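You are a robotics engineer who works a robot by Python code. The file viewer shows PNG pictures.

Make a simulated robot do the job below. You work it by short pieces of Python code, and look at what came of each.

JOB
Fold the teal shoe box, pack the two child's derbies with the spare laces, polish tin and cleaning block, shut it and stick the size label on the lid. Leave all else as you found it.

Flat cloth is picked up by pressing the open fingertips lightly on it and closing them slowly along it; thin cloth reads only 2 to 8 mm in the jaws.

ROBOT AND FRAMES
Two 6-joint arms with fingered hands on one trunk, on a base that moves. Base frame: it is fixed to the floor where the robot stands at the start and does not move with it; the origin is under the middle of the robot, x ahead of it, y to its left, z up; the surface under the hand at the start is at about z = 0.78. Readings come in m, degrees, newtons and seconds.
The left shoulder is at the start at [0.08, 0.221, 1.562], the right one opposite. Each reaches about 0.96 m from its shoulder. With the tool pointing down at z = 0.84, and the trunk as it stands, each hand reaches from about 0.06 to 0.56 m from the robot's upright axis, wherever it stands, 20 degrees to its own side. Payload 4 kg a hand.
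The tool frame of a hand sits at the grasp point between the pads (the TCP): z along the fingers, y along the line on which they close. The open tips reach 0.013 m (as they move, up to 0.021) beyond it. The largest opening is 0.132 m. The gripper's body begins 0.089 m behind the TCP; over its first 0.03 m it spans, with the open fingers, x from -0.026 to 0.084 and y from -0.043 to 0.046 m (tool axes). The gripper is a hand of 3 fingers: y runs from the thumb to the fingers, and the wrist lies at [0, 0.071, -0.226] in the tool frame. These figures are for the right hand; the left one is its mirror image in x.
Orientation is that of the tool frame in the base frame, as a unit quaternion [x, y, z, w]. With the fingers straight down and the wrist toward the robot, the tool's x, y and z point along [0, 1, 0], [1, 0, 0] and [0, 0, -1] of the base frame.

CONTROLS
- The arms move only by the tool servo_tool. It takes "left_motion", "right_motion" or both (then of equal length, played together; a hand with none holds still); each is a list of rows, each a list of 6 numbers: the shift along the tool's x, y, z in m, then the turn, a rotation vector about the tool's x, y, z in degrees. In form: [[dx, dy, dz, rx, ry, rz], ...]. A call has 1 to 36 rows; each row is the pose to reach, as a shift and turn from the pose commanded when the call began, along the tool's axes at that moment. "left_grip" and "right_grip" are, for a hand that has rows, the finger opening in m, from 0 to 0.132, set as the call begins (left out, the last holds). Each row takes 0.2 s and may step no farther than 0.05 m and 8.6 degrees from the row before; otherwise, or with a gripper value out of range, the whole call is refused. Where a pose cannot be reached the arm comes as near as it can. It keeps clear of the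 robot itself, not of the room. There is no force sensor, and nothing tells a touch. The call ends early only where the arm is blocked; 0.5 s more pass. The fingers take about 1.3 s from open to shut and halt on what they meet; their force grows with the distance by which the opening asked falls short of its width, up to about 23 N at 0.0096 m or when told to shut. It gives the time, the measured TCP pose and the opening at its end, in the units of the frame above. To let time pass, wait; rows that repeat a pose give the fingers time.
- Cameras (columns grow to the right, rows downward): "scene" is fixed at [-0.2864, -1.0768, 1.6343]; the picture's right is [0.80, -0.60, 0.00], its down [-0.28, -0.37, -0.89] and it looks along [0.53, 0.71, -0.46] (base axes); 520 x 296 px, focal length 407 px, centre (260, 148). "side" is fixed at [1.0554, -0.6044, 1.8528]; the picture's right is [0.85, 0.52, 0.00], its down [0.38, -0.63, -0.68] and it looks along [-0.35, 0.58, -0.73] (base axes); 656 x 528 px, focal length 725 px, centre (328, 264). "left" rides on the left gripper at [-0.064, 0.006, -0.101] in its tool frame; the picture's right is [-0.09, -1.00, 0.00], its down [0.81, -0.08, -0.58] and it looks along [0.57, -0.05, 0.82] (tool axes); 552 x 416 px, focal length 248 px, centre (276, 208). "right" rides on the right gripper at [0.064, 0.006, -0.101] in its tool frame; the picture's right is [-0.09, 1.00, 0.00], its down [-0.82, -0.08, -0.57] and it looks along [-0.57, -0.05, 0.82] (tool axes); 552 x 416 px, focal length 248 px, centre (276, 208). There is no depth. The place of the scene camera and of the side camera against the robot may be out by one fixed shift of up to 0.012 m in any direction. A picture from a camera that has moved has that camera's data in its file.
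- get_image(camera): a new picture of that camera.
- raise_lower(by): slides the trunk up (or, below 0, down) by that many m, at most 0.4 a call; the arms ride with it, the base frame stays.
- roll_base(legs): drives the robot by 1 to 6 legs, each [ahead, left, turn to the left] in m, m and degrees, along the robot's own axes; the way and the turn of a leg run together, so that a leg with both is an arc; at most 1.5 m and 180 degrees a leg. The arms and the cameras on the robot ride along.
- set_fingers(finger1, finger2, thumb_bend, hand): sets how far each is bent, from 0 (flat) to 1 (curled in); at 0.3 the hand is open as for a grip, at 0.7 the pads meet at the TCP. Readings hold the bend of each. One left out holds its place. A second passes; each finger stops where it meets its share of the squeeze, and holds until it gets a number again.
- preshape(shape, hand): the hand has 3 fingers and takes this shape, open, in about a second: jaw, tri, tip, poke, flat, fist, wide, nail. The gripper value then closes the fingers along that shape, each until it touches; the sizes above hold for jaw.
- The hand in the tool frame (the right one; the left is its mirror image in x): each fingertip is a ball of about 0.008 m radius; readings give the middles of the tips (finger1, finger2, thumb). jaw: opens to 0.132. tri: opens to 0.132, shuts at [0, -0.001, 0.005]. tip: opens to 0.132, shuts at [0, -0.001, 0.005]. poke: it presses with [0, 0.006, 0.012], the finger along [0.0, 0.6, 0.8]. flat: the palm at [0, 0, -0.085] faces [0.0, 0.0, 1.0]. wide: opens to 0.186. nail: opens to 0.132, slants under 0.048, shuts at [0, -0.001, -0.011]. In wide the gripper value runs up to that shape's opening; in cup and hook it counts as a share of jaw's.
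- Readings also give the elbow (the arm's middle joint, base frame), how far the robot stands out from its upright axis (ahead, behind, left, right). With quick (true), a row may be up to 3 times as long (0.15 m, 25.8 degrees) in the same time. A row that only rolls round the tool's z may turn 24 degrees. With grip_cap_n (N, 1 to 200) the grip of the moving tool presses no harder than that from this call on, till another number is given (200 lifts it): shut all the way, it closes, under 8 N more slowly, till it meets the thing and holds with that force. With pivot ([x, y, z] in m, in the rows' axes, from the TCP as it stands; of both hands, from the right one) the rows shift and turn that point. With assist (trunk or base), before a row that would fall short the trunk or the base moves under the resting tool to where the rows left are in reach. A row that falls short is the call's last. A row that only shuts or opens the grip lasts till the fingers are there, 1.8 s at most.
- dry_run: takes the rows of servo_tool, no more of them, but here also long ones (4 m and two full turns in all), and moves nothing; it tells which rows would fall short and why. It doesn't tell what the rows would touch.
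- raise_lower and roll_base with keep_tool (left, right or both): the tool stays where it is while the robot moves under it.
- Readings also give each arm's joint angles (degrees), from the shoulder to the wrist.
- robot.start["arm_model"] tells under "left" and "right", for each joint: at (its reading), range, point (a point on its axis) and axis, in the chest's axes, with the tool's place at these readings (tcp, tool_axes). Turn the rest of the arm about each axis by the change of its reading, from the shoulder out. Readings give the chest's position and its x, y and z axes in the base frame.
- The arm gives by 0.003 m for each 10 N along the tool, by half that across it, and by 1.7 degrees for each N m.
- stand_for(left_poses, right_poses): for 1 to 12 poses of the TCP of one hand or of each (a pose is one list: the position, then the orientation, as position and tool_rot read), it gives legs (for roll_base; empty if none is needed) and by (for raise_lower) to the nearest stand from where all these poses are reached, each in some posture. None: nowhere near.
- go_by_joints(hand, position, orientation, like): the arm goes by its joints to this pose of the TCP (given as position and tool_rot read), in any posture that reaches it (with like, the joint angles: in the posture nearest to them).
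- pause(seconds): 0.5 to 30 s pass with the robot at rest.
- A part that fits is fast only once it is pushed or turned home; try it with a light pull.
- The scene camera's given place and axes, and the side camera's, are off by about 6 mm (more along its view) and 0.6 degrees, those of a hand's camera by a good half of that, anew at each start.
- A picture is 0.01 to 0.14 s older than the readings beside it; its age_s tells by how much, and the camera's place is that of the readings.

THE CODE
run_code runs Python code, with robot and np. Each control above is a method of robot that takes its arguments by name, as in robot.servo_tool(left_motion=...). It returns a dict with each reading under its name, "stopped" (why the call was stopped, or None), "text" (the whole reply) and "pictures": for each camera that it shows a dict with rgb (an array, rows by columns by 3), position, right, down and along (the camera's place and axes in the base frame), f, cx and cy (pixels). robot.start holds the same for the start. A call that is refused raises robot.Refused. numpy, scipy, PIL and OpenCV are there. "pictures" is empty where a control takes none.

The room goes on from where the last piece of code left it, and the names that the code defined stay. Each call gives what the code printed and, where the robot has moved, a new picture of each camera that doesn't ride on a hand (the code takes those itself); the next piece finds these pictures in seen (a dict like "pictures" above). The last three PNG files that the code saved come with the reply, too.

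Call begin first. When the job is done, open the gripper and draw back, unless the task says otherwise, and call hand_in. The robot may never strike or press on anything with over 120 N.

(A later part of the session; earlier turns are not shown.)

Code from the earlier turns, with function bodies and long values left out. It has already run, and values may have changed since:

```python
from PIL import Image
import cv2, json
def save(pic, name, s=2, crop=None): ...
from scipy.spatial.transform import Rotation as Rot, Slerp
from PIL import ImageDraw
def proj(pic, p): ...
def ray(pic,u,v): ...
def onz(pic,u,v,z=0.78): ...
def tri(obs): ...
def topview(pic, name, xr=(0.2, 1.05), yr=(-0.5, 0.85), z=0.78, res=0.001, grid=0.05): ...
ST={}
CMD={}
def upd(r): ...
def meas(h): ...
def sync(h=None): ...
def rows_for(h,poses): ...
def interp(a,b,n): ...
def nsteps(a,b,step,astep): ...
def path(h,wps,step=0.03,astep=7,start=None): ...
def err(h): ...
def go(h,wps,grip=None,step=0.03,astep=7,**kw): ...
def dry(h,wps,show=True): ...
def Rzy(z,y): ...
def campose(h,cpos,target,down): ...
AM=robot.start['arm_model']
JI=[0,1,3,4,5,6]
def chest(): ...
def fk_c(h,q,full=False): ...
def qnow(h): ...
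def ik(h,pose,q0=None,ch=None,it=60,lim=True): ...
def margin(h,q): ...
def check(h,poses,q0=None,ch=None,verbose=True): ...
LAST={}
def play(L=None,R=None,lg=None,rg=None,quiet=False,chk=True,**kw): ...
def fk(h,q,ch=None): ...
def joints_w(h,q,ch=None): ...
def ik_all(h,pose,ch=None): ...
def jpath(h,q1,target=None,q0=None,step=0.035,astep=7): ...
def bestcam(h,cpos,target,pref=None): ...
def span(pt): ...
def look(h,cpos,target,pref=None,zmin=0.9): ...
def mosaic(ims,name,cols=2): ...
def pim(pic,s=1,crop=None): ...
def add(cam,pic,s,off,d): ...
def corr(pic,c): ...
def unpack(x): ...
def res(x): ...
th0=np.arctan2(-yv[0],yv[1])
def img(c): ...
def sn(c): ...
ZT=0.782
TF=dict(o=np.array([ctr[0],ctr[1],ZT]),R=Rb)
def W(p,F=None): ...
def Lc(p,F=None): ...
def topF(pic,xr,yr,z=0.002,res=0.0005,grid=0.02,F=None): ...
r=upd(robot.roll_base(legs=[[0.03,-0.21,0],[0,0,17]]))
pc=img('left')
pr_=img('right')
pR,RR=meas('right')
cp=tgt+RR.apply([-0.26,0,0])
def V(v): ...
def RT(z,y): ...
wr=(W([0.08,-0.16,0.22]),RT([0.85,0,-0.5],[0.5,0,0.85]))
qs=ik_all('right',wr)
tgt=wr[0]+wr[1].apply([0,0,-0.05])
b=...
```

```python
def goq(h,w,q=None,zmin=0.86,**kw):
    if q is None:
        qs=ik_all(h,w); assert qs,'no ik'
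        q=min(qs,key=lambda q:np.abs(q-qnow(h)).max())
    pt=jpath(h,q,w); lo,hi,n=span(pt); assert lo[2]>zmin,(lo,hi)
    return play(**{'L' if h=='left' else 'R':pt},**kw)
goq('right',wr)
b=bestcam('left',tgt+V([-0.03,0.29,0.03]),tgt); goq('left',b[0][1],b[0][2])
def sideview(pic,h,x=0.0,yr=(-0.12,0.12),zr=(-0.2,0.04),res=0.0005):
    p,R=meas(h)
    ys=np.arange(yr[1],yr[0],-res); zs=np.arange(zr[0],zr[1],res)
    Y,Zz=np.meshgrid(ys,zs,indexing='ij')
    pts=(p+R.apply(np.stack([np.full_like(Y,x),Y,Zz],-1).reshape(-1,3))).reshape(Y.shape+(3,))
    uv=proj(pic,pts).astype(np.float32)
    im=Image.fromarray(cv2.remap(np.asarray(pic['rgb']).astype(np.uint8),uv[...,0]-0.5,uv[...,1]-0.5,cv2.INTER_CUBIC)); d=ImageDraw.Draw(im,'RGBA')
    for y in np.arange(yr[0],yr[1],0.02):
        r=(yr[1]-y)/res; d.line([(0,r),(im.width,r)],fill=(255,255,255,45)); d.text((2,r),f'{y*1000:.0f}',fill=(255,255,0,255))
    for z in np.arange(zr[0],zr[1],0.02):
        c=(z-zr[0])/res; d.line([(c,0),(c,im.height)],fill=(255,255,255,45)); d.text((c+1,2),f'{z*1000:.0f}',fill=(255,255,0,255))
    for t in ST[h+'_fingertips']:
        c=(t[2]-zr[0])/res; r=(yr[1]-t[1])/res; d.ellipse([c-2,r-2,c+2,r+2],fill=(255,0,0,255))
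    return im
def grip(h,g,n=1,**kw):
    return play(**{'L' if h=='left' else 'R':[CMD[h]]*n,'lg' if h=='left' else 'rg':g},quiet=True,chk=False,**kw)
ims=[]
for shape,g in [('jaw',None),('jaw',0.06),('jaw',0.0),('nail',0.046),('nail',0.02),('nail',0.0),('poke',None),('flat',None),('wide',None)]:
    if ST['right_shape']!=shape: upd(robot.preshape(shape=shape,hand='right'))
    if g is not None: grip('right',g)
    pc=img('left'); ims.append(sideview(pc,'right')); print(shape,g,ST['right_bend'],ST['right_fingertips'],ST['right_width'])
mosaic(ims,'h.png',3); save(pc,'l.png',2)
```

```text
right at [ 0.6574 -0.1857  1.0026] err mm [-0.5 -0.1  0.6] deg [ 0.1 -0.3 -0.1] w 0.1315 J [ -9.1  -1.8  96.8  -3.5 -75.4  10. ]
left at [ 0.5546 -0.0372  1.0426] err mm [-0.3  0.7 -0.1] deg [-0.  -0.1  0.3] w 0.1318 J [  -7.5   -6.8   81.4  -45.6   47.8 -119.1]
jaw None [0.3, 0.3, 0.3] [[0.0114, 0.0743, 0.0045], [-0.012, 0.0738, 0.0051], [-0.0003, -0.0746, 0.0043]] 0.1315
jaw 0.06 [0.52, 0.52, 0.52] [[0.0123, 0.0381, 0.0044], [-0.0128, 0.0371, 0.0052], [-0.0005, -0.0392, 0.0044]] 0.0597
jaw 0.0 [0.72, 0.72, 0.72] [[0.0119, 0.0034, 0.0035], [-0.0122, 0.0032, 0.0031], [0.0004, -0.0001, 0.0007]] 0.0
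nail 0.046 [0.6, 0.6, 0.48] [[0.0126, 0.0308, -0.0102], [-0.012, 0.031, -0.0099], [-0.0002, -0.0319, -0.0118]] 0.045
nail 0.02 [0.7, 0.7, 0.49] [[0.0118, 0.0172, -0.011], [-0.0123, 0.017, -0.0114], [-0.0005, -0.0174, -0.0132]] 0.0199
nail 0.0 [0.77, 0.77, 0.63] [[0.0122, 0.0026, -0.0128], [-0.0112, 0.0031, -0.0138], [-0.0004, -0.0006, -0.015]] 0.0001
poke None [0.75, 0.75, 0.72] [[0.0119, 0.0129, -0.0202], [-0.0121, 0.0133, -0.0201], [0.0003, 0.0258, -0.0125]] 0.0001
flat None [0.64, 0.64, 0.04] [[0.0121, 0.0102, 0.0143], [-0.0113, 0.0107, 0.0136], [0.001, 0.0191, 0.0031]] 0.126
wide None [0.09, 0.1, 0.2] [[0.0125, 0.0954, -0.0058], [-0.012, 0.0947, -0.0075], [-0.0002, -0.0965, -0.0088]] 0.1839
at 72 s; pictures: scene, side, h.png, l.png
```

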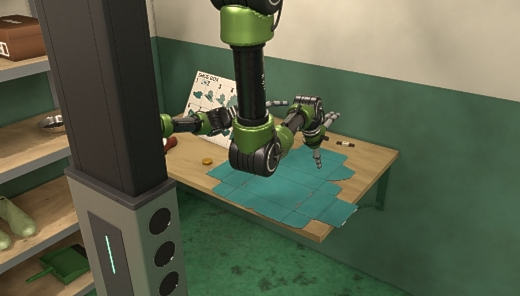

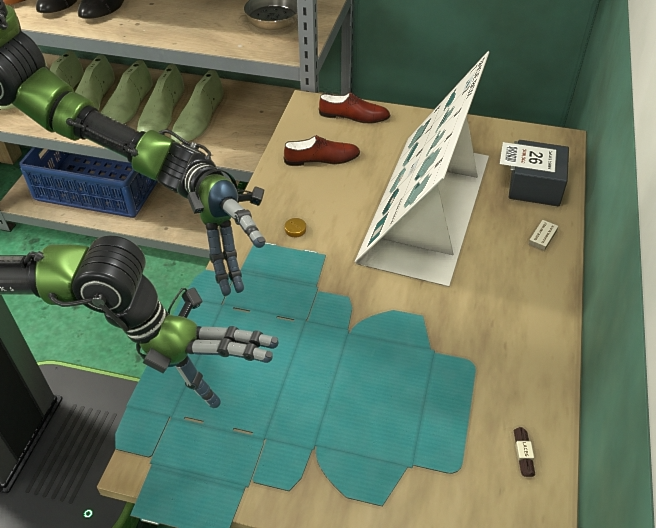

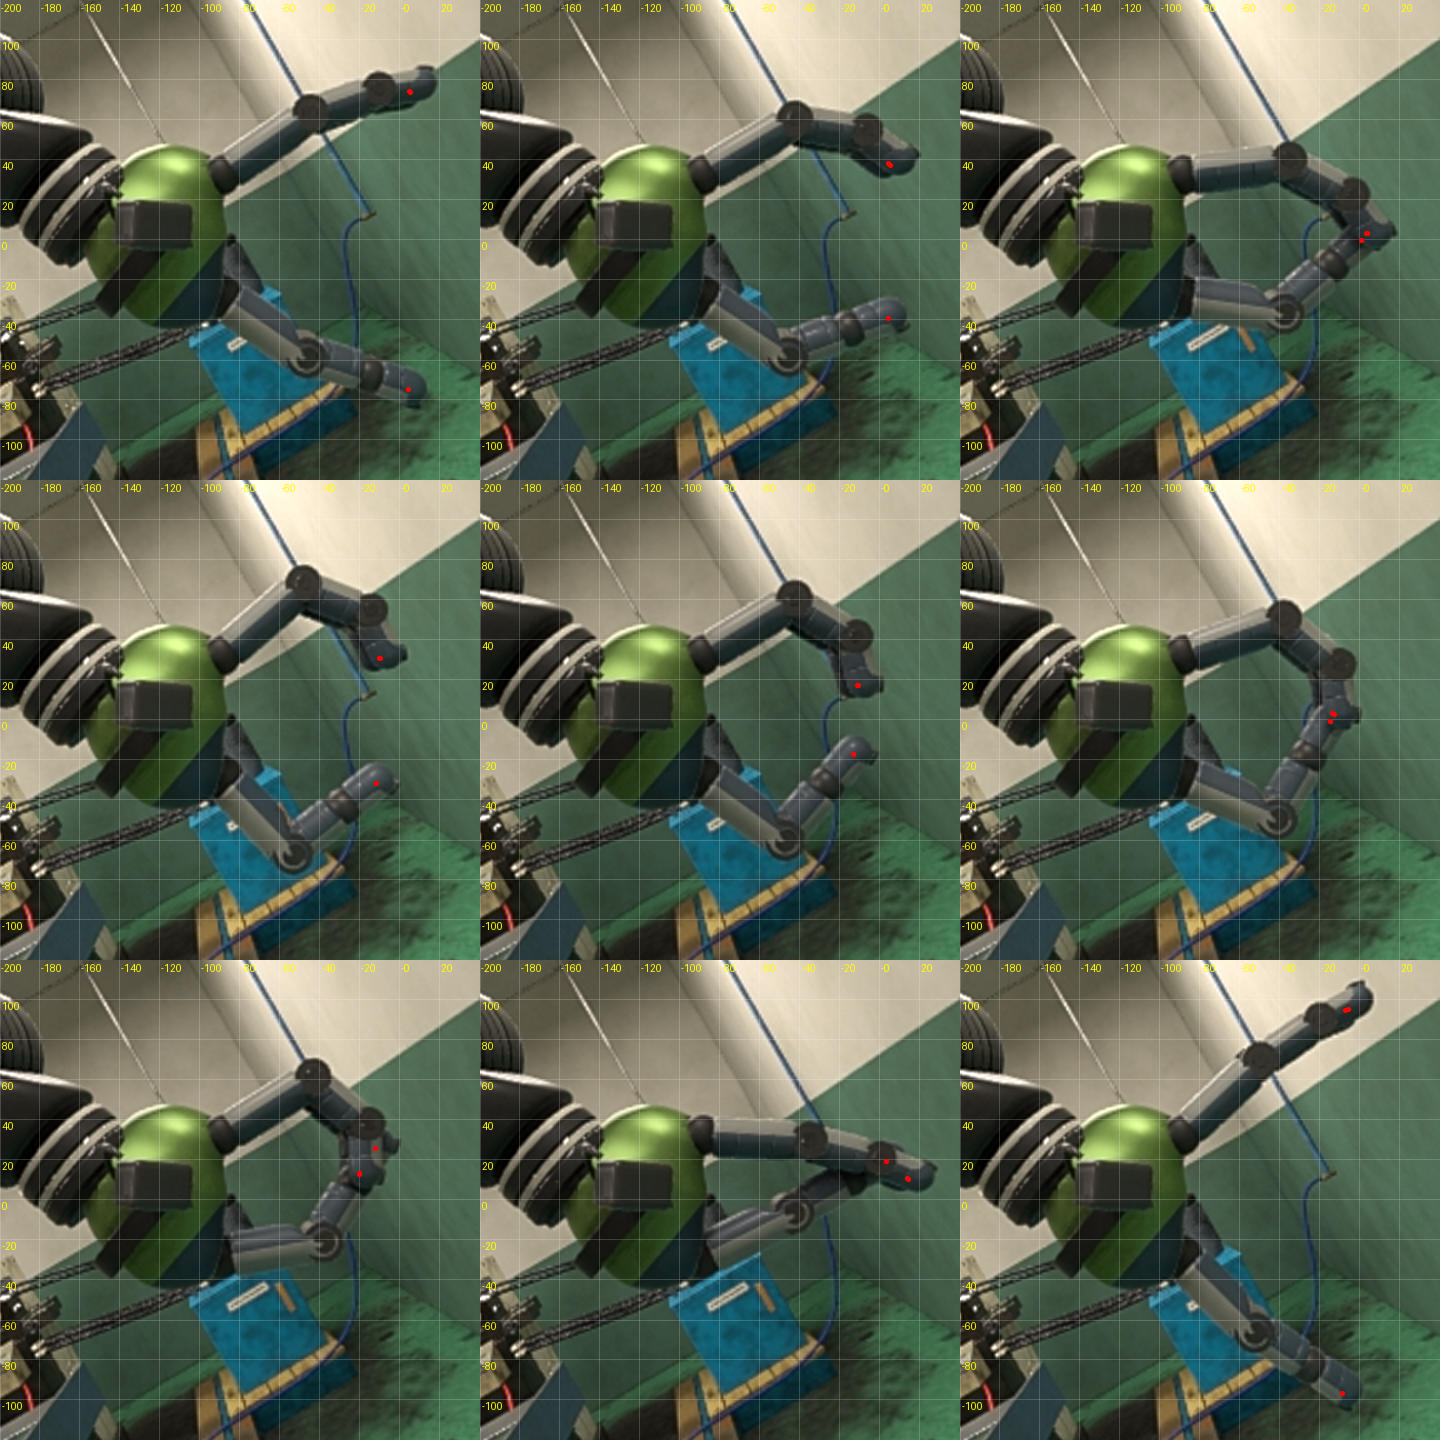

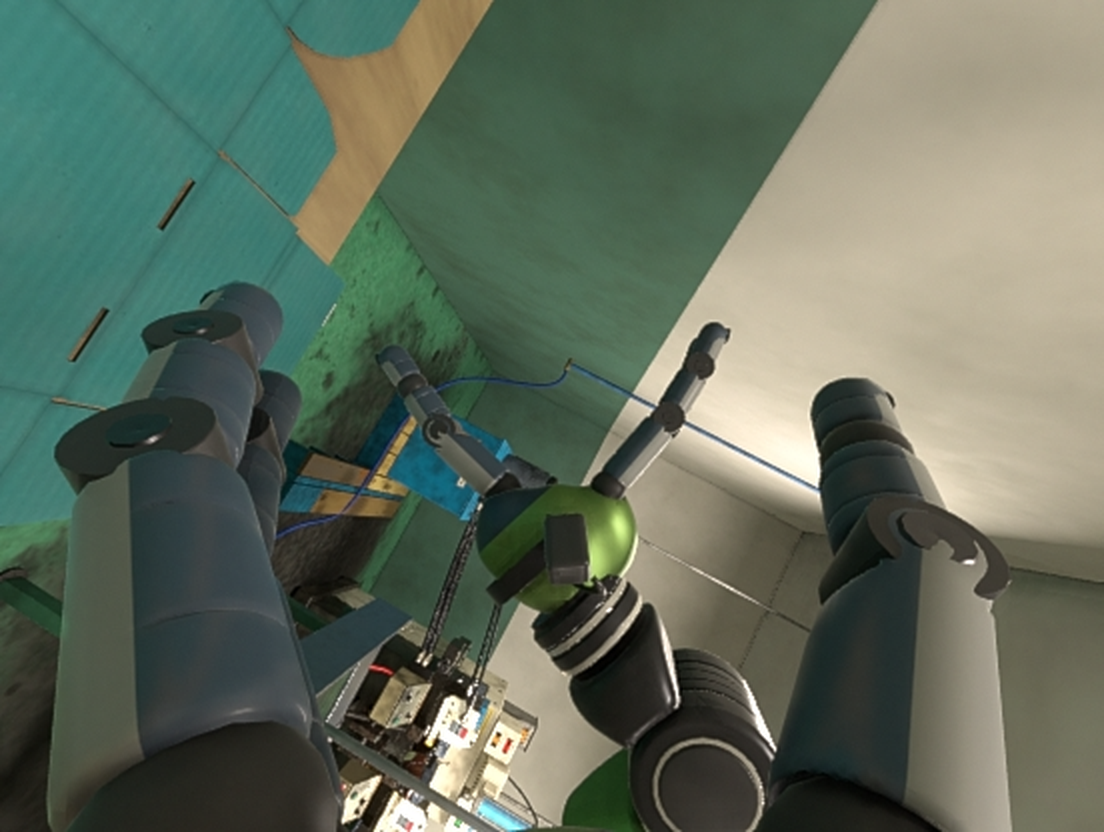

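```python
upd(robot.preshape(shape='flat',hand='right'))
def planeview(pic,h,ax=(0,2),val=0.0,ar=(-0.14,0.14),zr=(-0.3,0.04),res=0.0005):
    p,R=meas(h)
    A,Zz=np.meshgrid(np.arange(ar[1],ar[0],-res),np.arange(zr[0],zr[1],res),indexing='ij')
    Q=np.full(A.shape+(3,),val); Q[...,ax[0]]=A; Q[...,2]=Zz
    pts=(p+R.apply(Q.reshape(-1,3))).reshape(Q.shape)
    uv=proj(pic,pts).astype(np.float32)
    im=Image.fromarray(cv2.remap(np.asarray(pic['rgb']).astype(np.uint8),uv[...,0]-0.5,uv[...,1]-0.5,cv2.INTER_CUBIC)); d=ImageDraw.Draw(im,'RGBA')
    for y in np.arange(ar[0],ar[1],0.02):
        r=(ar[1]-y)/res; d.line([(0,r),(im.width,r)],fill=(255,255,255,45)); d.text((2,r),f'{y*1000:.0f}',fill=(255,255,0,255))
    for z in np.arange(zr[0],zr[1],0.02):
        c=(z-zr[0])/res; d.line([(c,0),(c,im.height)],fill=(255,255,255,45)); d.text((c+1,2),f'{z*1000:.0f}',fill=(255,255,0,255))
    return im
ims=[]
base=CMD['right']
for a in (0,-70,70):
    w=(base[0],base[1]*Rot.from_euler('z',a,degrees=True))
    pt=path('right',[w]); ok,_=check('right',pt)
    if not ok: continue
    play(R=pt); pc=img('left'); ims.append(planeview(pc,'right',ax=(1,2) if a==0 else (0,2)))
    print(ST['right_fingertips'])
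ims.append(planeview(img('side'),'right',ax=(1,2)))
mosaic(ims,'h.png',2)
```

```text
right bad [] qmin [ -9.  -1.  96.  -3. -76.  10.] qmax [ -9.  -1.  96.  -3. -76.  10.] end [ -9.  -1.  96.  -3. -76.  10.]
right at [ 0.6574 -0.186   1.0023] err mm [-0.5 -0.4  0.3] deg [ 0.  -0.3  0. ] w 0.0 J [ -9.1  -1.9  96.9  -3.5 -75.4  10. ]
[[0.0123, 0.0252, 0.0161], [-0.0124, 0.0234, 0.0164], [-0.0002, 0.0214, 0.0007]]
right bad [] qmin [-20.  -1.  89. -53. -77. -18.] qmax [-11.  -0.  95.  -8. -71.   7.] end [-20.  -1.  89. -53. -71. -18.]
right at [ 0.656  -0.1865  1.0011] err mm [-1.9 -0.9 -0.9] deg [0.  0.1 0.1] w 0.0 J [-20.   -2.3  90.7 -53.1 -71.4 -18.7]
[[0.0123, 0.0252, 0.0161], [-0.0118, 0.0237, 0.0163], [0.0003, 0.0243, 0.0017]]
right bad [] qmin [-19.  -5.  90. -48. -77. -16.] qmax [  1.  -0.  96.  47. -56.  33.] end [  1.  -5.  93.  47. -56.  33.]
right at [ 0.6573 -0.1858  1.0029] err mm [-0.6 -0.2  0.9] deg [0.  0.2 0. ] w 0.0 J [  1.4  -5.7  94.5  47.4 -56.5  32.9]
[[0.0123, 0.0252, 0.0161], [-0.0118, 0.0237, 0.0163], [0.0003, 0.0243, 0.0017]]
at 81 s; pictures: scene, side, h.png
```

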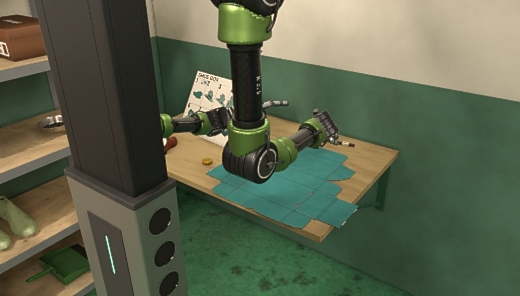

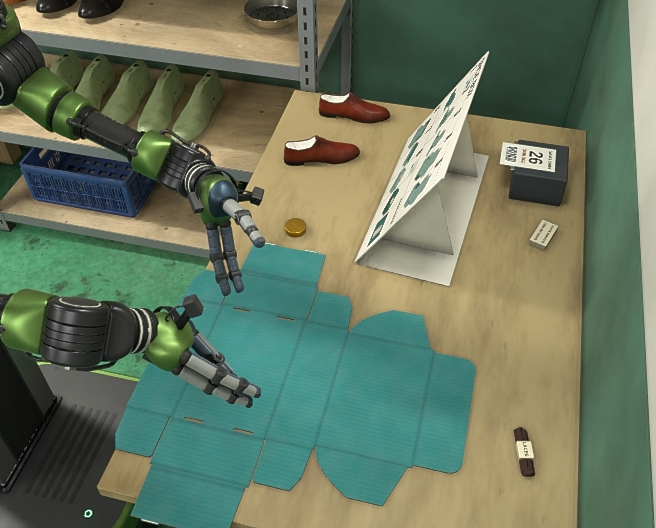

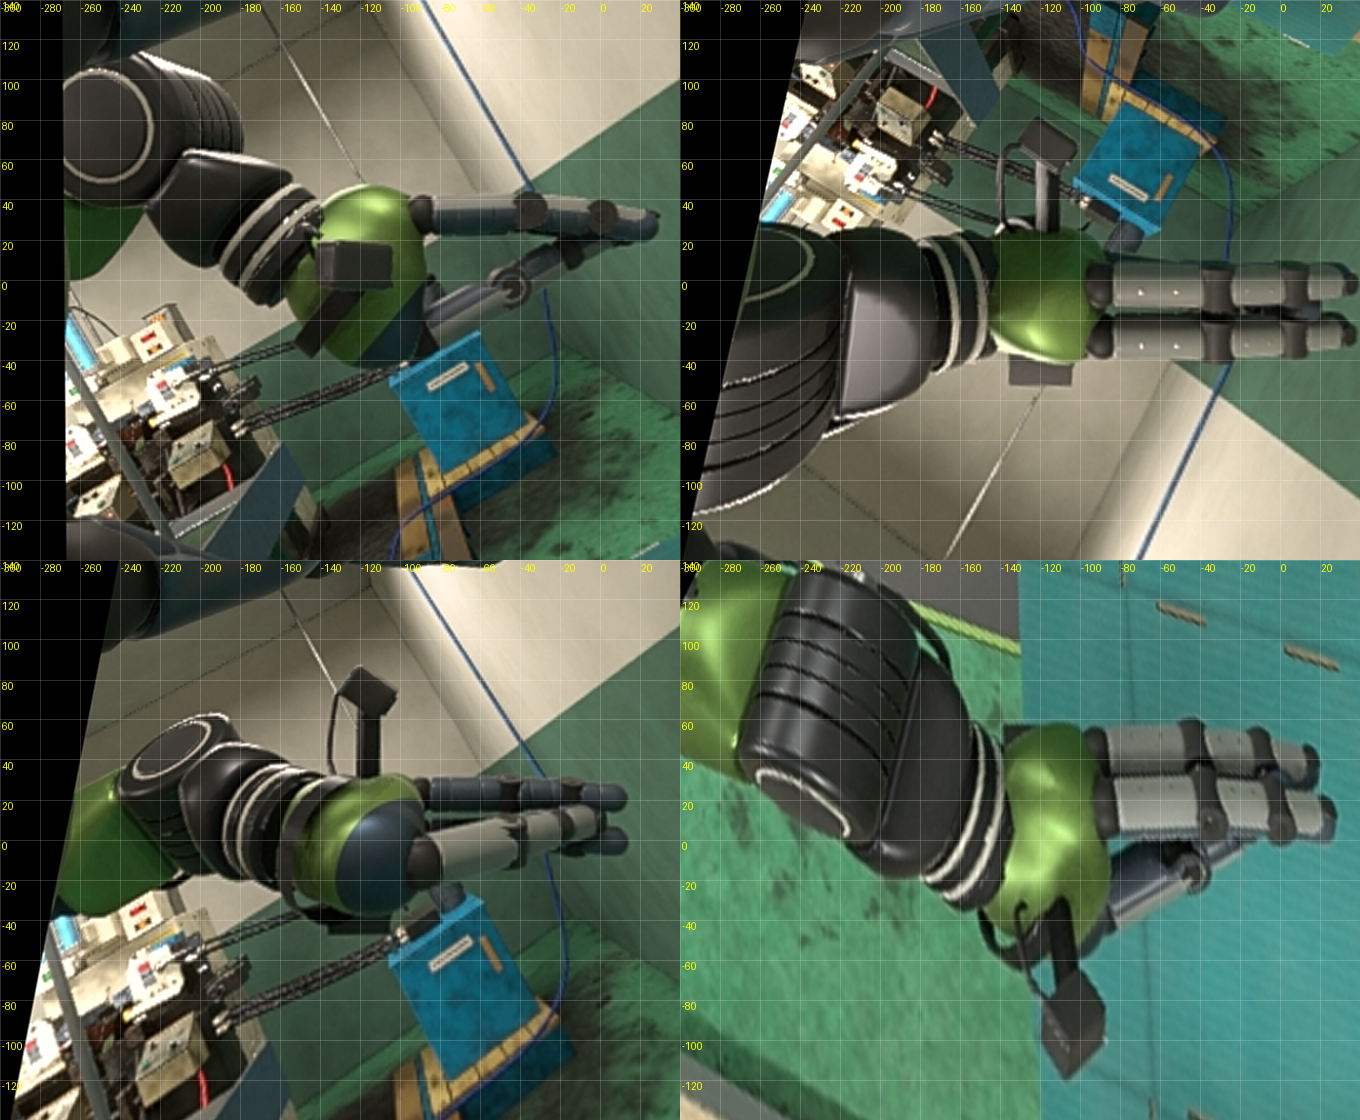

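```python
import time
def rod(a,t):
    K=np.array([[0,-a[2],a[1]],[a[2],0,-a[0]],[-a[1],a[0],0]]); return np.eye(3)+np.sin(t)*K+(1-np.cos(t))*K@K
def crs(a,b): return np.array([a[1]*b[2]-a[2]*b[1],a[2]*b[0]-a[0]*b[2],a[0]*b[1]-a[1]*b[0]])
def ang_about(a,u,v):
    u=u-a*(a@u); v=v-a*(a@v); return np.arctan2(a@crs(u,v),u@v)
KM={}
for h in AM:
    m=AM[h]; A=np.array(m['axis'])[JI]; A/=np.linalg.norm(A,axis=1)[:,None]; Pp=np.array(m['point'])[JI]
    Rt=Rot.from_matrix(np.array(m['tool_axes']).T).as_matrix()
    KM[h]=dict(A=A,P=Pp,Rt=Rt,wt=Rt.T@(Pp[4]-m['tcp']),at=np.array(m['at'])[JI],rg=np.array(m['range'])[JI])
def aik(h,pose,ch=None):
    k=KM[h]; A=k['A']; Pp=k['P']; cp,cR=ch or chest()
    Rt=cR.T@pose[1].as_matrix(); w=cR.T@(pose[0]-cp)+Rt@k['wt']
    s=Pp[1]; d=w-s; u=Pp[2]-s; f=Pp[4]-Pp[2]; l1=np.linalg.norm(u); l2=np.linalg.norm(f); D=np.linalg.norm(d)
    c=(D*D-l1*l1-l2*l2)/(2*l1*l2)
    if c>0.9995 or c<-0.95: return []
    d1=ang_about(A[0],Pp[4]-s,d); R1=rod(A[0],d1)
    d3=np.arccos(c)-ang_about(A[2],u,f); R3=rod(A[2],d3)
    d2=ang_about(A[1],u+R3@f,R1.T@d); R123=R1@rod(A[1],d2)@R3
    M=R123.T@Rt@k['Rt'].T; t=M@A[5]
    cur=ang_about(A[4],A[3],A[5]); b=np.arccos(np.clip(t@A[3],-1,1)); out=[]
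    for sg in (1,-1):
        d5=sg*b-cur; R5=rod(A[4],d5); d4=ang_about(A[3],R5@A[5],t)
        N=(rod(A[3],d4)@R5).T@M; d6=ang_about(A[5],A[4],N@A[4])
        q=k['at']+np.degrees([d1,d2,d3,d4,d5,d6]); q=(q+180)%360-180; out.append(q)
    return out
for h in AM: print(h,qnow(h),[q.round(1) for q in aik(h,meas(h))],KM[h]['wt'])
def seq_ik(h,poses,ch=None):
    # best continuous branch: returns margin, qs
    best=(-999,None)
    sols=[aik(h,w,ch) for w in poses]
    if any(len(s)==0 for s in sols): return best
    for b in (0,1):
        qs=np.array([s[b] for s in sols]); qs=np.degrees(np.unwrap(np.radians(qs),axis=0)); rg=KM[h]['rg']
        m=np.minimum(qs-rg[:,0],rg[:,1]-qs); m[:,2]-=10
        m=min(m.min(),np.abs(qs[:,4]).min()-8)
        if m>best[0]: best=(m,qs)
    return best
def stance(X,Y,hd=0,z=1.56):
    return W([X,Y,z-ZT]),(TF['R']*Rot.from_euler('z',hd,degrees=True)).as_matrix()
print(Lc(chest()[0]))
# ---- box model (mm) ----
def mir(P_): return [(x,-y) for x,y in P_]
PAN={'base':(None,None,None,[(-81,-128),(81,-128),(81,128),(-81,128)]),
 'front':('base',(-81,0),(0,1),[(-81,-125),(-81,125),(-163,125),(-163,-125)]),
 'back':('base',(81,0),(0,-1),[(81,-125),(163.5,-125),(163.5,125),(81,125)]),
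 'lid':('back',(163.5,0),(0,-1),[(163.5,-117),(322.5,-117),(322.5,117),(163.5,117)]),
 'tuck':('lid',(322.5,0),(0,-1),[(322.5,-112),(386,-112),(399,-99),(399,99),(386,112),(322.5,112)])}
for s,n in ((1,'L'),(-1,'R')):
    f=(lambda P_:P_) if s==1 else mir
    PAN['ef'+n]=('front',(0,125*s),(s,0),f([(-84,125),(-84,202),(-147,202),(-158,177),(-161,125)]))
    PAN['eb'+n]=('back',(0,125*s),(s,0),f([(84,125),(161,125),(158,177),(146,202),(84,202)]))
    PAN['out'+n]=('base',(0,128*s),(s,0),f([(-82,128),(82,128),(82,211),(-82,211)]))
    PAN['sp'+n]=('out'+n,(0,211*s),(s,0),f([(-78,211),(78,211),(78,217),(-78,217)]))
    PAN['in'+n]=('sp'+n,(0,217*s),(s,0),f([(-78,217),(78,217),(75,298),(-75,298)]))
    PAN['w'+n]=('lid',(0,117*s),(s,0),f([(166,117),(316,117),(290,190),(235,190),(197,166),(175,143)]))
ANG={k:0.0 for k in PAN}
BF=dict(o=TF['o'].copy(),R=TF['R'])
def ptf(name,ang=None):
    ang=ANG if ang is None else ang
    par,p,a,_=PAN[name]
    if par is None: return np.eye(3),np.zeros(3)
    Rp,tp=ptf(par,ang); p=np.array([p[0]/1000,p[1]/1000,0.001]); Rj=rod(np.array([a[0],a[1],0.]),np.radians(ang[name]))
    return Rp@Rj, Rp@(p-Rj@p)+tp
def ppt(name,x,y,n=0,ang=None):
    # point on panel (flat coordinates in mm; n mm off the mid-plane toward the inner face), box frame
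    R_,t=ptf(name,ang); return R_@np.array([x/1000,y/1000,0.001+n/1000])+t
def poly(name,ang=None,F=None): return W(np.array([ppt(name,x,y,0,ang) for x,y in PAN[name][3]]),F or BF)
def A_(**k): return dict(ANG,**k)
def overlay(pic,s=2,crop=None,ang=None,F=None,only=None):
    im=pim(pic,s,crop); d=ImageDraw.Draw(im,'RGBA'); o=np.array(crop[:2]) if crop else np.zeros(2)
    for n in (only or PAN):
        Pw=poly(n,ang,F)
        if ((Pw-pic['position'])@pic['along']).min()<0.02: continue
        uv=(proj(pic,Pw)-o)*s; d.line([tuple(p) for p in uv]+[tuple(uv[0])],fill=(255,40,40,200),width=1)
    return im
SHP={'flat':([(33,-36),(30,-2),(24,16)],[(-3,-45),(12,-15),(24,2)]),
 0.132:([(62,-46),(71,-14),(74,5)],[(-58,-47),(-67,-16),(-75,4)]),
 0.06:([(58,-44),(52,-10),(38,5)],[(-58,-47),(-45,-15),(-39,4)]),
 0.0:([(39,-36),(21,-6),(5,4)],[(-37,-37),(-14,-12),(-4,2)]),
 0.186:([(68,-50),(88,-22),(95,-6)],[(-67,-53),(-84,-29),(-96,-9)])}
def shape_pts(sh):
    if sh=='flat': return [np.array(a,float) for a in SHP[sh]]
    if isinstance(sh,tuple): return [shape_pts(sh[0])[0],shape_pts(sh[1])[1]]
    ks=[0.0,0.06,0.132,0.186]; arr=np.array([SHP[k] for k in ks],float)
    i=min(2,np.searchsorted(ks,sh,side='right')-1); t=(sh-ks[i])/(ks[i+1]-ks[i]); return list(arr[i]*(1-t)+arr[i+1]*t)
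def hand_sph(h,sh):
    f,t=shape_pts(sh); S_=[]; L_=[]; sx=1 if h=='right' else -1
    for nm,x,b,ch_ in (('f1',12*sx,(31,-87),f),('f2',-12*sx,(31,-87),f),('th',0,(-26,-85),t)):
        pts=np.r_[[b],ch_]
        for i,n in zip(range(3),(4,3,2)):
            for u in np.arange(n)/n:
                p=pts[i]*(1-u)+pts[i+1]*u; S_.append([x,p[0],p[1],10.5 if i<2 else 9]); L_.append(nm)
        S_.append([x,pts[3][0],pts[3][1],8.5]); L_.append(nm+'tip')
    for p,l in (([0,16,-117,32],'palm'),([0,-12,-117,32],'palm'),([0,0,-135,34],'palm'),([70*sx,6,-110,22],'cam'),([45*sx,6,-112,10],'cam'),([-32*sx,0,-120,18],'palm'),([0,20,-165,36],'wrist'),([0,42,-192,42],'wrist'),([0,71,-226,68],'wrist')):
        S_.append(p); L_.append(l)
    return np.array(S_,float)/1000,L_
def body_sph(h,pose,sh,q=None,ch=None):
    S_,L_=hand_sph(h,sh); C=pose[0]+pose[1].apply(S_[:,:3]); r=S_[:,3]; L_=list(L_)
    if q is None:
        s=aik(h,pose,ch); q=s[0] if s else None
    if q is not None:
        J=joints_w(h,q,ch)
        for u in np.linspace(0,0.8,6): C=np.r_[C,[J[2]*(1-u)+J[4]*u]]; r=np.r_[r,0.075 if u==0 else 0.052]; L_.append('arm')
    return C,r,L_
def d_poly(C,Pw):
    n=crs(Pw[1]-Pw[0],Pw[2]-Pw[1]); n/=np.linalg.norm(n); dz=(C-Pw[0])@n; ins=np.ones(len(C),bool); dm=np.full(len(C),9.)
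    for i in range(len(Pw)):
        a=Pw[i]; e=Pw[(i+1)%len(Pw)]-a; ins&=((C-a)@crs(n,e))>=0
        t=np.clip((C-a)@e/(e@e),0,1); dm=np.minimum(dm,np.linalg.norm(C-a-t[:,None]*e,axis=1))
    return np.where(ins,np.abs(dz),dm)-0.001
def d_box(C,lo,hi):
    c=Lc(C); q=np.maximum(np.array(lo)-c,c-np.array(hi)); return np.linalg.norm(np.maximum(q,0),axis=1)+np.minimum(q.max(1),0)
OBST={'table':([-0.1466,-0.267,-0.032],[0.577,0.9,0]),'wall':([0.577,-2,-1],[1,2,2]),'tin':([-0.045,0.32,0],[0.015,0.385,0.02]),'stand':([0.13,0.275,0],[0.35,0.72,0.01])}
CARD=W(np.array([[0.137,0.29,0],[0.17,0.71,0],[0.31,0.70,0.26],[0.277,0.28,0.26]]))
def clear(h,poses,sh,angs=None,F=None,thr=0.012,ch=None,other=None,show=True):
    out={}
    for i,w in enumerate(poses):
        C,r,L_=body_sph(h,w,sh,ch=ch); a=angs[i] if isinstance(angs,list) else angs
        D={n:d_poly(C,poly(n,a,F))-r for n in PAN if not n.startswith('sp')}
        D.update({n:d_box(C,*b)-r for n,b in OBST.items()}); D['card']=d_poly(C,CARD)-r
        if other:
            ow=other[0][min(i,len(other[0])-1)] if isinstance(other[0],list) else other[0]
            C2,r2,_=body_sph('left' if h=='right' else 'right',ow,other[1],ch=ch)
            D['other']=(np.linalg.norm(C[:,None]-C2[None],axis=2)-r2[None]).min(1)-r
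        for n,d in D.items():
            for j in np.where(d<(thr if n!='other' else 0.03))[0]:
                key=(n,L_[j])
                if key not in out or d[j]<out[key][0]: out[key]=(d[j],i)
    if show: print(h,'near:',', '.join(f'{k[0]}-{k[1]} {v[0]*1000:.0f}@{v[1]}' for k,v in sorted(out.items(),key=lambda kv:kv[1][0])))
    return out
overlay(img('side'),2,ang=A_(front=60,back=70,efL=90,ebR=45,outR=30,inR=45,wL=40,tuck=30)).save('s.png')
```

```text
left [  -7.5   -6.9   81.5  -45.6   47.8 -119.1] [array([  -6.8,   -6.1,   80.4,  -46.2,   48.4, -118.4]), array([ -6.8,  -6.1,  80.4, 133.8, -48.4,  61.5])] [ 0.      0.0707 -0.2255]
right [  1.4  -5.7  94.5  47.4 -56.5  32.9] [array([   1. ,   -4.9,   93.5, -132.9,   56.3, -146.7]), array([  1. ,  -4.9,  93.5,  47.1, -56.3,  33.2])] [ 0.0001  0.0708 -0.2256]
[-0.5268 -0.0018  0.7798]
at 81 s; pictures: s.png
```

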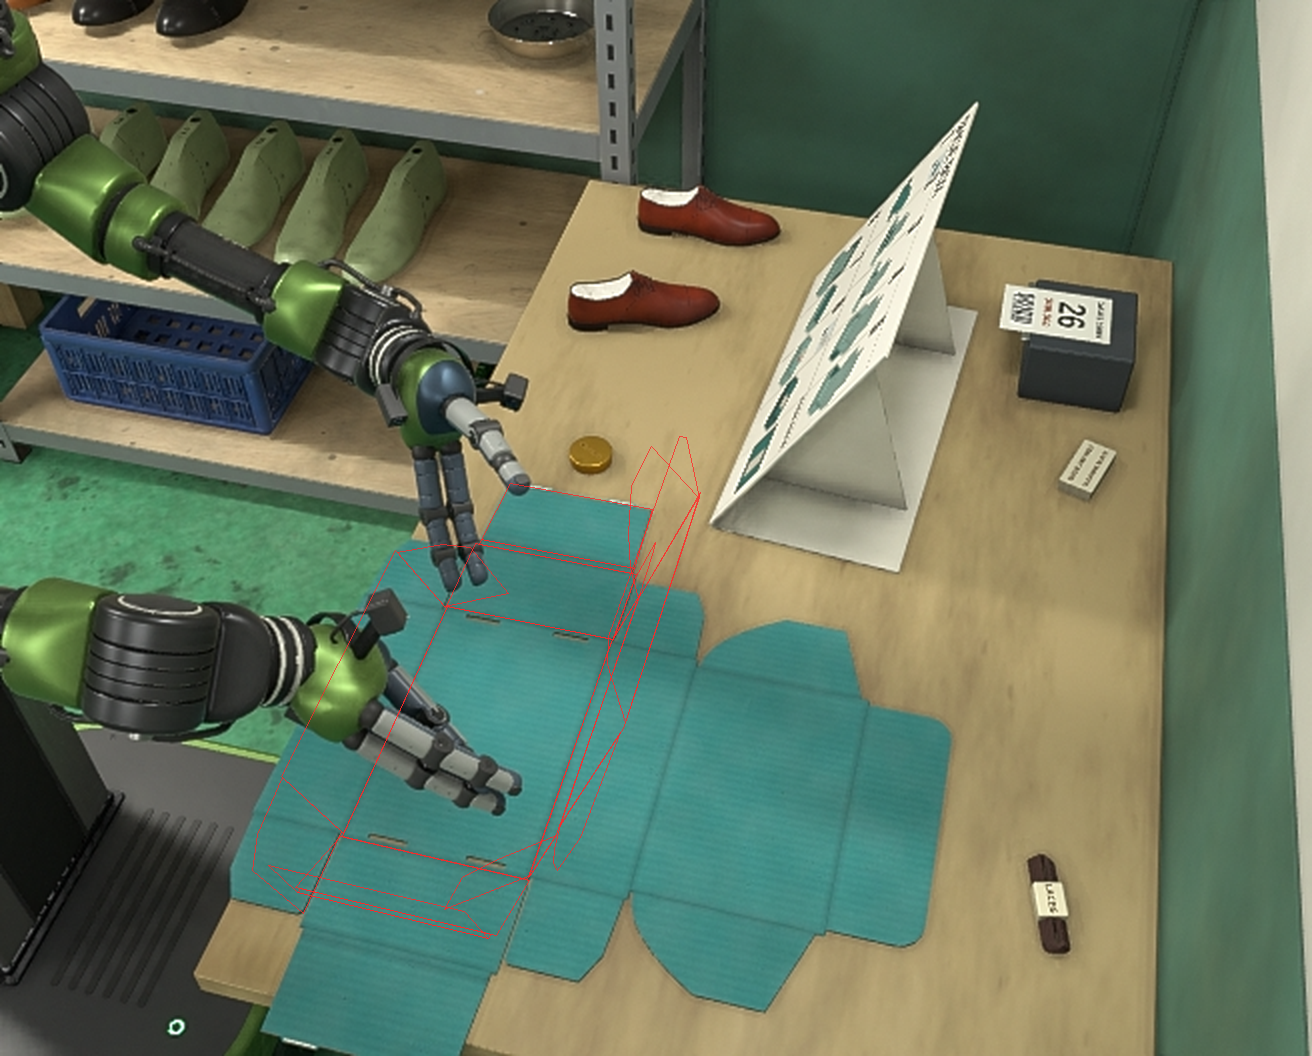

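```python
def tip_pose(h,R,pt,off):
    # pose such that tool-frame point off lies at world point pt
    return (np.asarray(pt)-R.apply(off),R)
FT=np.array([0,0.024,0.016])
def BR(z,y,F=None): F=F or BF; return Rzy(F['R'].apply(np.asarray(z,float)),F['R'].apply(np.asarray(y,float)))
def B(p,F=None): return W(np.asarray(p,float)/1000,F or BF)
F1=dict(o=W([-0.10,-0.12,0]),R=TF['R'])
def hold_pose(x,y,F,z=15,ydir=(0,1,0)): return (B([x,y,z],F),BR([0,0,-1],ydir,F))
def front_pose(a,F,y=-60,r=60,gap=0,pitch=None):
    pitch=np.interp(a,[0,60,130],[5,15,45]) if pitch is None else pitch
    c,s=np.cos(np.radians(pitch)),np.sin(np.radians(pitch))
    return tip_pose('right',BR([c,0,-s],[s,0,c],F),W(ppt('front',-81-r,y,-9.5-gap,A_(front=a)),F),FT)
Lp=[hold_pose(30,40,TF),hold_pose(30,40,F1),hold_pose(30,40,F1,80)]
Rp=[front_pose(a,F1) for a in range(-10,131,20)]
def best_stance(Lp,Rp,Xs,Ys,Zs,Hs=(0,),top=6):
    out=[]
    for X in Xs:
        for Y in Ys:
            for z in Zs:
                for hd in Hs:
                    ch=stance(X,Y,hd,z)
                    ml=seq_ik('left',Lp,ch)[0] if Lp else 99; mr=seq_ik('right',Rp,ch)[0] if Rp else 99
                    out.append((round(min(ml,mr),1),round(ml,1),round(mr,1),X,Y,z,hd))
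    out.sort(reverse=True)
    for o in out[:top]: print(np.array(o))
    return out
t=time.time(); o=best_stance(Lp,Rp,(-0.55,-0.62,-0.7),(0,-0.08,-0.16),(1.56,1.5,1.44,1.38,1.32),top=12); print(time.time()-t)
```

```text
[19.   19.   27.9  -0.62 -0.08  1.44  0.  ]
[17.9  24.6  17.9  -0.62 -0.08  1.38  0.  ]
[17.6  17.6  26.7  -0.62 -0.16  1.44  0.  ]
[16.7  18.1  16.7  -0.62 -0.16  1.38  0.  ]
[16.1  24.   16.1  -0.55 -0.16  1.44  0.  ]
[16.1  16.4  16.1  -0.55 -0.16  1.38  0.  ]
[16.   29.7  16.   -0.55 -0.16  1.5   0.  ]
[15.5  31.   15.5  -0.55 -0.08  1.44  0.  ]
[15.4  30.6  15.4  -0.55 -0.08  1.5   0.  ]
[15.   31.3  15.   -0.62  0.    1.38  0.  ]
[12.6  37.8  12.6  -0.55  0.    1.44  0.  ]
[12.4  23.2  12.4  -0.55 -0.08  1.38  0.  ]
0.20862078666687012
at 81 s; pictures: none, as the robot has not moved
```

```python
SH={'left':0.132,'right':'flat'}
def oth(h): return 'left' if h=='right' else 'right'
def qcmd(h):
    s=aik(h,CMD[h]); q=qnow(h)
    if not s: return q
    s=min(s,key=lambda a:np.abs((a-q+180)%360-180).max()); return q+(s-q+180)%360-180
def fkx(h,q,ch=None): return fk(h,q,ch)
def goq(h,w,q=None,thr=0.02,run=True,**kw):
    q0=qcmd(h)
    if q is None:
        qs=[a for a in aik(h,w) if margin(h,a)>1]; assert qs,'no ik'
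        q=min(qs,key=lambda a:np.abs(a-q0).max())
    pt=jpath(h,q,w,q0=q0)
    c=clear(h,pt,SH[h],other=(CMD[oth(h)],SH[oth(h)]),thr=thr,show=False)
    if c or not run:
        clear(h,pt,SH[h],other=(CMD[oth(h)],SH[oth(h)]),thr=thr); print(q0.round(),q.round(),len(pt))
        if run: raise RuntimeError('too near')
        return pt
    return play(**{'L' if h=='left' else 'R':pt},chk=False,**kw)
def base_to(X,Y,hd=0,**kw):
    x,y,a=ST['robot x, y, heading']; t=W([X,Y,0]); d=Rot.from_euler('z',-a,degrees=True).apply([t[0]-x,t[1]-y,0])
    turn=np.degrees(th0)+hd-a; legs=[]
    if np.hypot(d[0],d[1])>0.004: legs.append([float(d[0]),float(d[1]),0])
    if abs(turn)>1.5: legs.append([0,0,float(turn)])
    if legs:
        r=upd(robot.roll_base(legs=legs,**kw)); sync()
        if r['stopped']: print('BASE STOP',r['stopped'])
    print('base',Lc(chest()[0]),ST['robot x, y, heading'])
def trunk_to(z,**kw):
    r=upd(robot.raise_lower(by=float(z-ST['chest position'][2]),**kw)); sync(); print('trunk',ST['chest position'][2],r['stopped'])
base_to(-0.60,-0.09)
goq('right',(W([-0.20,-0.30,0.30]),RT([0.9,0,-0.3],[0.3,0,0.9])))
trunk_to(1.44)
print(Lc(meas('left')[0]),Lc(meas('right')[0]))
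Lp=[hold_pose(30,40,TF,100),hold_pose(30,40,TF),hold_pose(30,40,F1),hold_pose(30,40,F1,80)]
m,qs=seq_ik('left',Lp); print(m,qs.round())
pt=goq('left',Lp[0],qs[0],run=False)
```

```text
base [-0.5966 -0.0907  0.7796] [-0.0137, -0.3186, 17.6]
right at [ 0.4307 -0.403   1.083 ] err mm [-0.5 -1.5  1. ] deg [-0.1  0.1 -0.1] w 0.0 J [ -4.9 -40.9 132.1  -3.4 -59.7   6.4]
trunk 1.4381 None
[-0.0485 -0.0807  0.1399] [-0.2021 -0.3014  0.1798]
23.86825846478635 [[ -2.  29.  64.  40. -91.  93.]
 [ -2.  33.  42.  41. -78.  82.]
 [-17.  16.  69.  40. -76. 100.]
 [-17.  15.  82.  38. -85. 107.]]
left near: 
[  -7.   -6.   81.  -46.   48. -118.] [ -2.  29.  64.  40. -91.  93.] 50
at 88 s; pictures: scene, side
```

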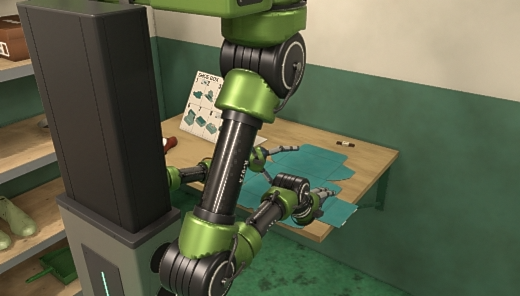

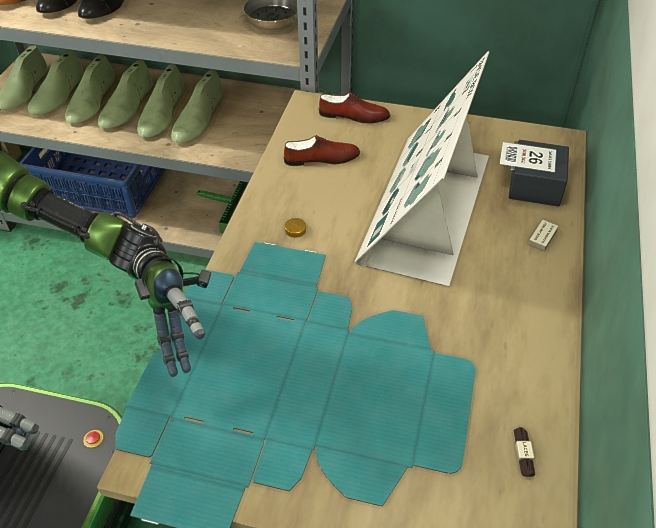

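```python
goq('left',Lp[0],qs[0])
grip('left',0.10); SH['left']=0.10
go('left',[hold_pose(30,40,TF,35)]); upd(robot.pause(seconds=0.5)); print(err('left')); sync('left')
go('left',[hold_pose(30,40,TF,22)])
for z in (19,17,16,15,14,13,12):
    go('left',[hold_pose(30,40,TF,z)],quiet=True)
    p,R=meas('left'); tips=Lc(p+R.apply(ST['left_fingertips']))
    print(z,np.round(err('left')[0]*1000,1),np.round(err('left')[1],1),np.round(tips[:,2]*1000,1),ST['left_width'],ST['chest position'])
    if err('left')[0][2]>0.0028: break
```

```text
STOP/SHORT: None | ["left hand out of reach, approached as far as the arm can: row 18 (row 18: the arm can't take that pose from this posture; short by 0.01 m and 6.0 degrees)", "left joints allow a turn about the tool's z of: [110.0, -180.0]"]
left (array([-0.0289, -0.1248,  0.0823]), array([105.7708, -18.8874, -50.2448]))
Traceback (most recent call last):
  File "code23", line 2, in <module>
    goq('left',Lp[0],qs[0])
    ~~~^^^^^^^^^^^^^^^^^^^^
  File "code22", line 20, in goq
    return play(**{'L' if h=='left' else 'R':pt},chk=False,**kw)
  File "code5", line 65, in play
    raise RuntimeError('move ended early')
RuntimeError: move ended early
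at 93 s; pictures: scene, side
```

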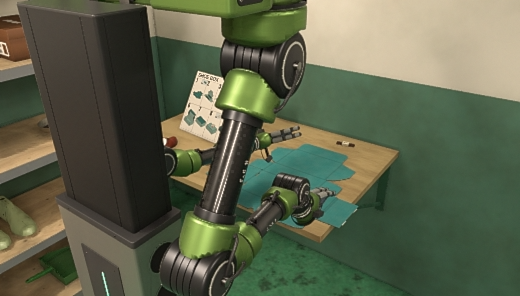

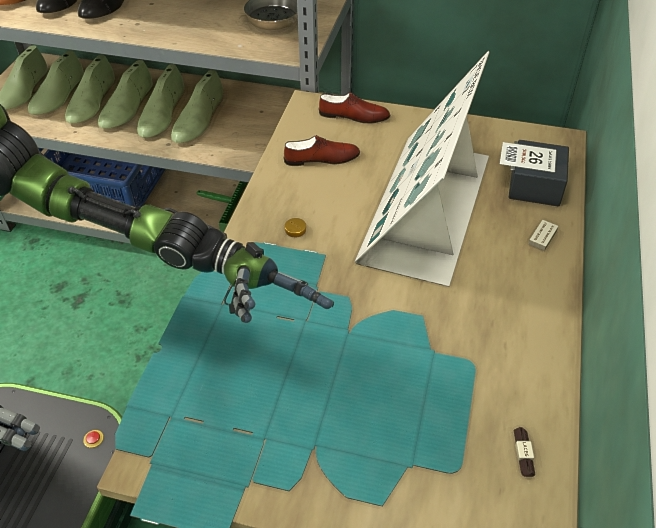

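```python
print(qnow('left'), Lc(meas('left')[0]))
def goj(h,w,q=None,thr=0.03):
    if q is None:
        qs=[a for a in aik(h,w) if margin(h,a)>1]; assert qs,'no ik'
        q=min(qs,key=lambda a:np.abs(a-qnow(h)).max())
    pt=jpath(h,q,w,q0=qnow(h))
    c=clear(h,pt,SH[h],other=(CMD[oth(h)],SH[oth(h)]),thr=thr)
    if c: raise RuntimeError('too near')
    like=[float(v) for v in np.insert(q,2,0)]
    r=upd(robot.go_by_joints(hand=h,position=[float(v) for v in w[0]],orientation=[float(v) for v in w[1].as_quat()],like=like)); LAST['r']=r
    CMD[h]=w; print(r['stopped'],err(h),qnow(h)); sync(h)
w=hold_pose(30,40,TF,170); m,q_=seq_ik('left',[w]+Lp); print(m,q_[0])
goj('left',w,q_[0])
```

```text
[ -5.4   5.3  75.5  -5.1   0.5 -57.7] [ 0.095  -0.0055  0.2034]
15.414954264016728 [  -2.1731   28.9382   74.9312 -139.2369   99.585   -79.636 ]
left near: 
None (array([0.0009, 0.0004, 0.0004]), array([-0.017 ,  0.1133, -0.1323])) [  -2.4   28.4   76.3 -139.3  100.2  -79.1]
at 97 s; pictures: scene, side
```

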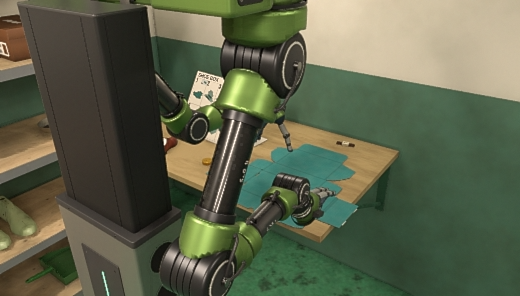

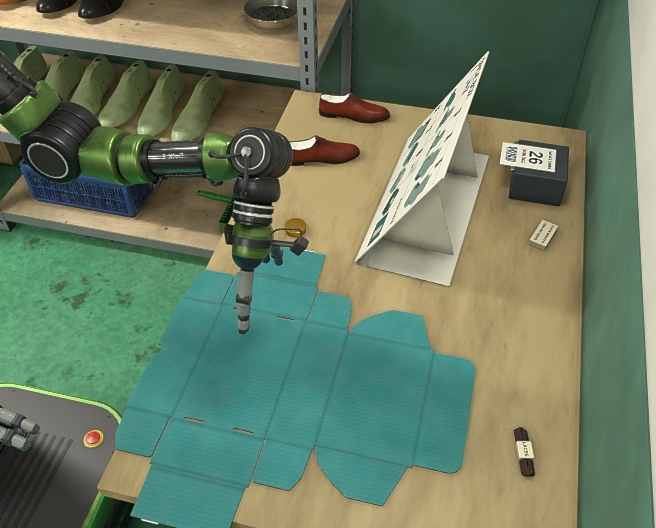

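```python
grip('left',0.10); SH['left']=0.10
go('left',[hold_pose(30,40,TF,35)]); upd(robot.pause(seconds=0.5)); print(err('left')); sync('left')
go('left',[hold_pose(30,40,TF,22)])
for z in (19,17,16,15,14,13,12):
    go('left',[hold_pose(30,40,TF,z)],quiet=True)
    p,R=meas('left'); tips=Lc(p+R.apply(ST['left_fingertips']))
    print(z,np.round(err('left')[0]*1000,1),np.round(err('left')[1],1),np.round(tips[:,2]*1000,1),ST['left_width'],ST['chest position'])
    if err('left')[0][2]>0.0028: break
```

```text
left at [ 0.5494 -0.0104  0.8161] err mm [-2.1 -1.3 -0.9] deg [-0.   0.1 -0.1] w 0.0987 J [  -2.6   29.5   51.9 -139.6   82.2  -94.1]
(array([-0.003 , -0.0012, -0.0012]), array([-0.017 ,  0.1133, -0.1323]))
left at [ 0.5536 -0.0094  0.8052] err mm [ 2.1 -0.3  1.2] deg [-0.3 -0.3  0.5] w 0.0987 J [  -2.4   30.7   47.7 -138.9   79.6  -96.1]
19 [2.5 0.2 0.6] [-0.3 -0.4  0.5] [14.5 13.1 16.1] 0.0987 [-0.011, -0.3193, 1.4394]
17 [ 0.5 -0.1  0.5] [-0.3 -0.3  0.5] [12.4 11.1 14. ] 0.0987 [-0.0109, -0.3192, 1.4394]
16 [1.  0.4 0.4] [-0.3 -0.4  0.5] [11.3  9.9 12.9] 0.0987 [-0.0111, -0.3193, 1.4394]
15 [1.7 0.5 0.3] [-0.3 -0.4  0.5] [10.2  8.8 11.8] 0.0987 [-0.011, -0.3193, 1.4394]
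14 [1.8 2.  2. ] [-0.2 -0.3  0.5] [11.   9.7 12.4] 0.0986 [-0.0113, -0.3196, 1.4394]
13 [2.4 1.4 1.6] [ 0.1 -0.1  0.6] [ 9.9  8.7 10.6] 0.0986 [-0.0116, -0.3204, 1.4396]
12 [2.5 1.5 2.6] [ 0.1 -0.1  0.6] [ 9.9  8.7 10.6] 0.0986 [-0.0116, -0.3204, 1.4395]
at 107 s; pictures: scene, side
```

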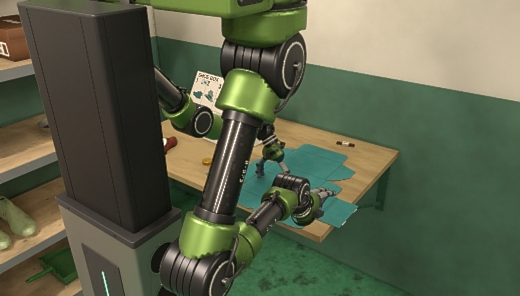

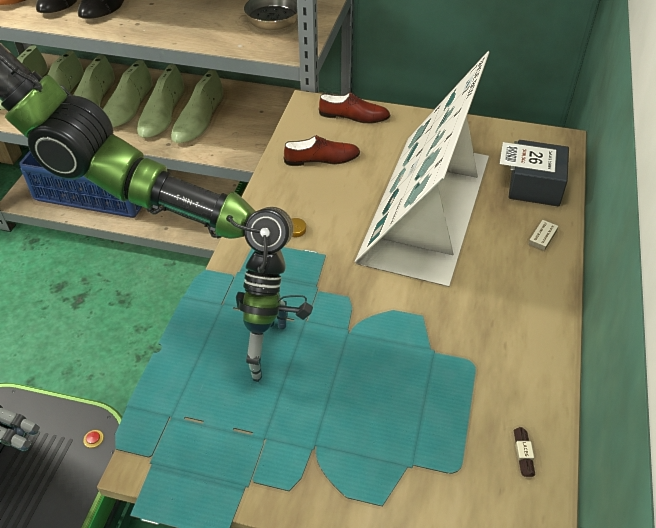

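```python
Fh=dict(o=W([-0.05,-0.06,0]),R=TF['R'])
go('left',[hold_pose(30,40,Fh,12)],step=0.006)
overlay(img('side'),2,crop=(30,200,530,528),F=Fh).save('s.png')
```

```text
left at [ 0.525 -0.081  0.796] err mm [3.7 0.1 2. ] deg [ 0.4 -0.1  0.5] w 0.0985 J [  -9.5   22.1   60.2 -139.9   78.   -88. ]
at 111 s; pictures: scene, side, s.png
```

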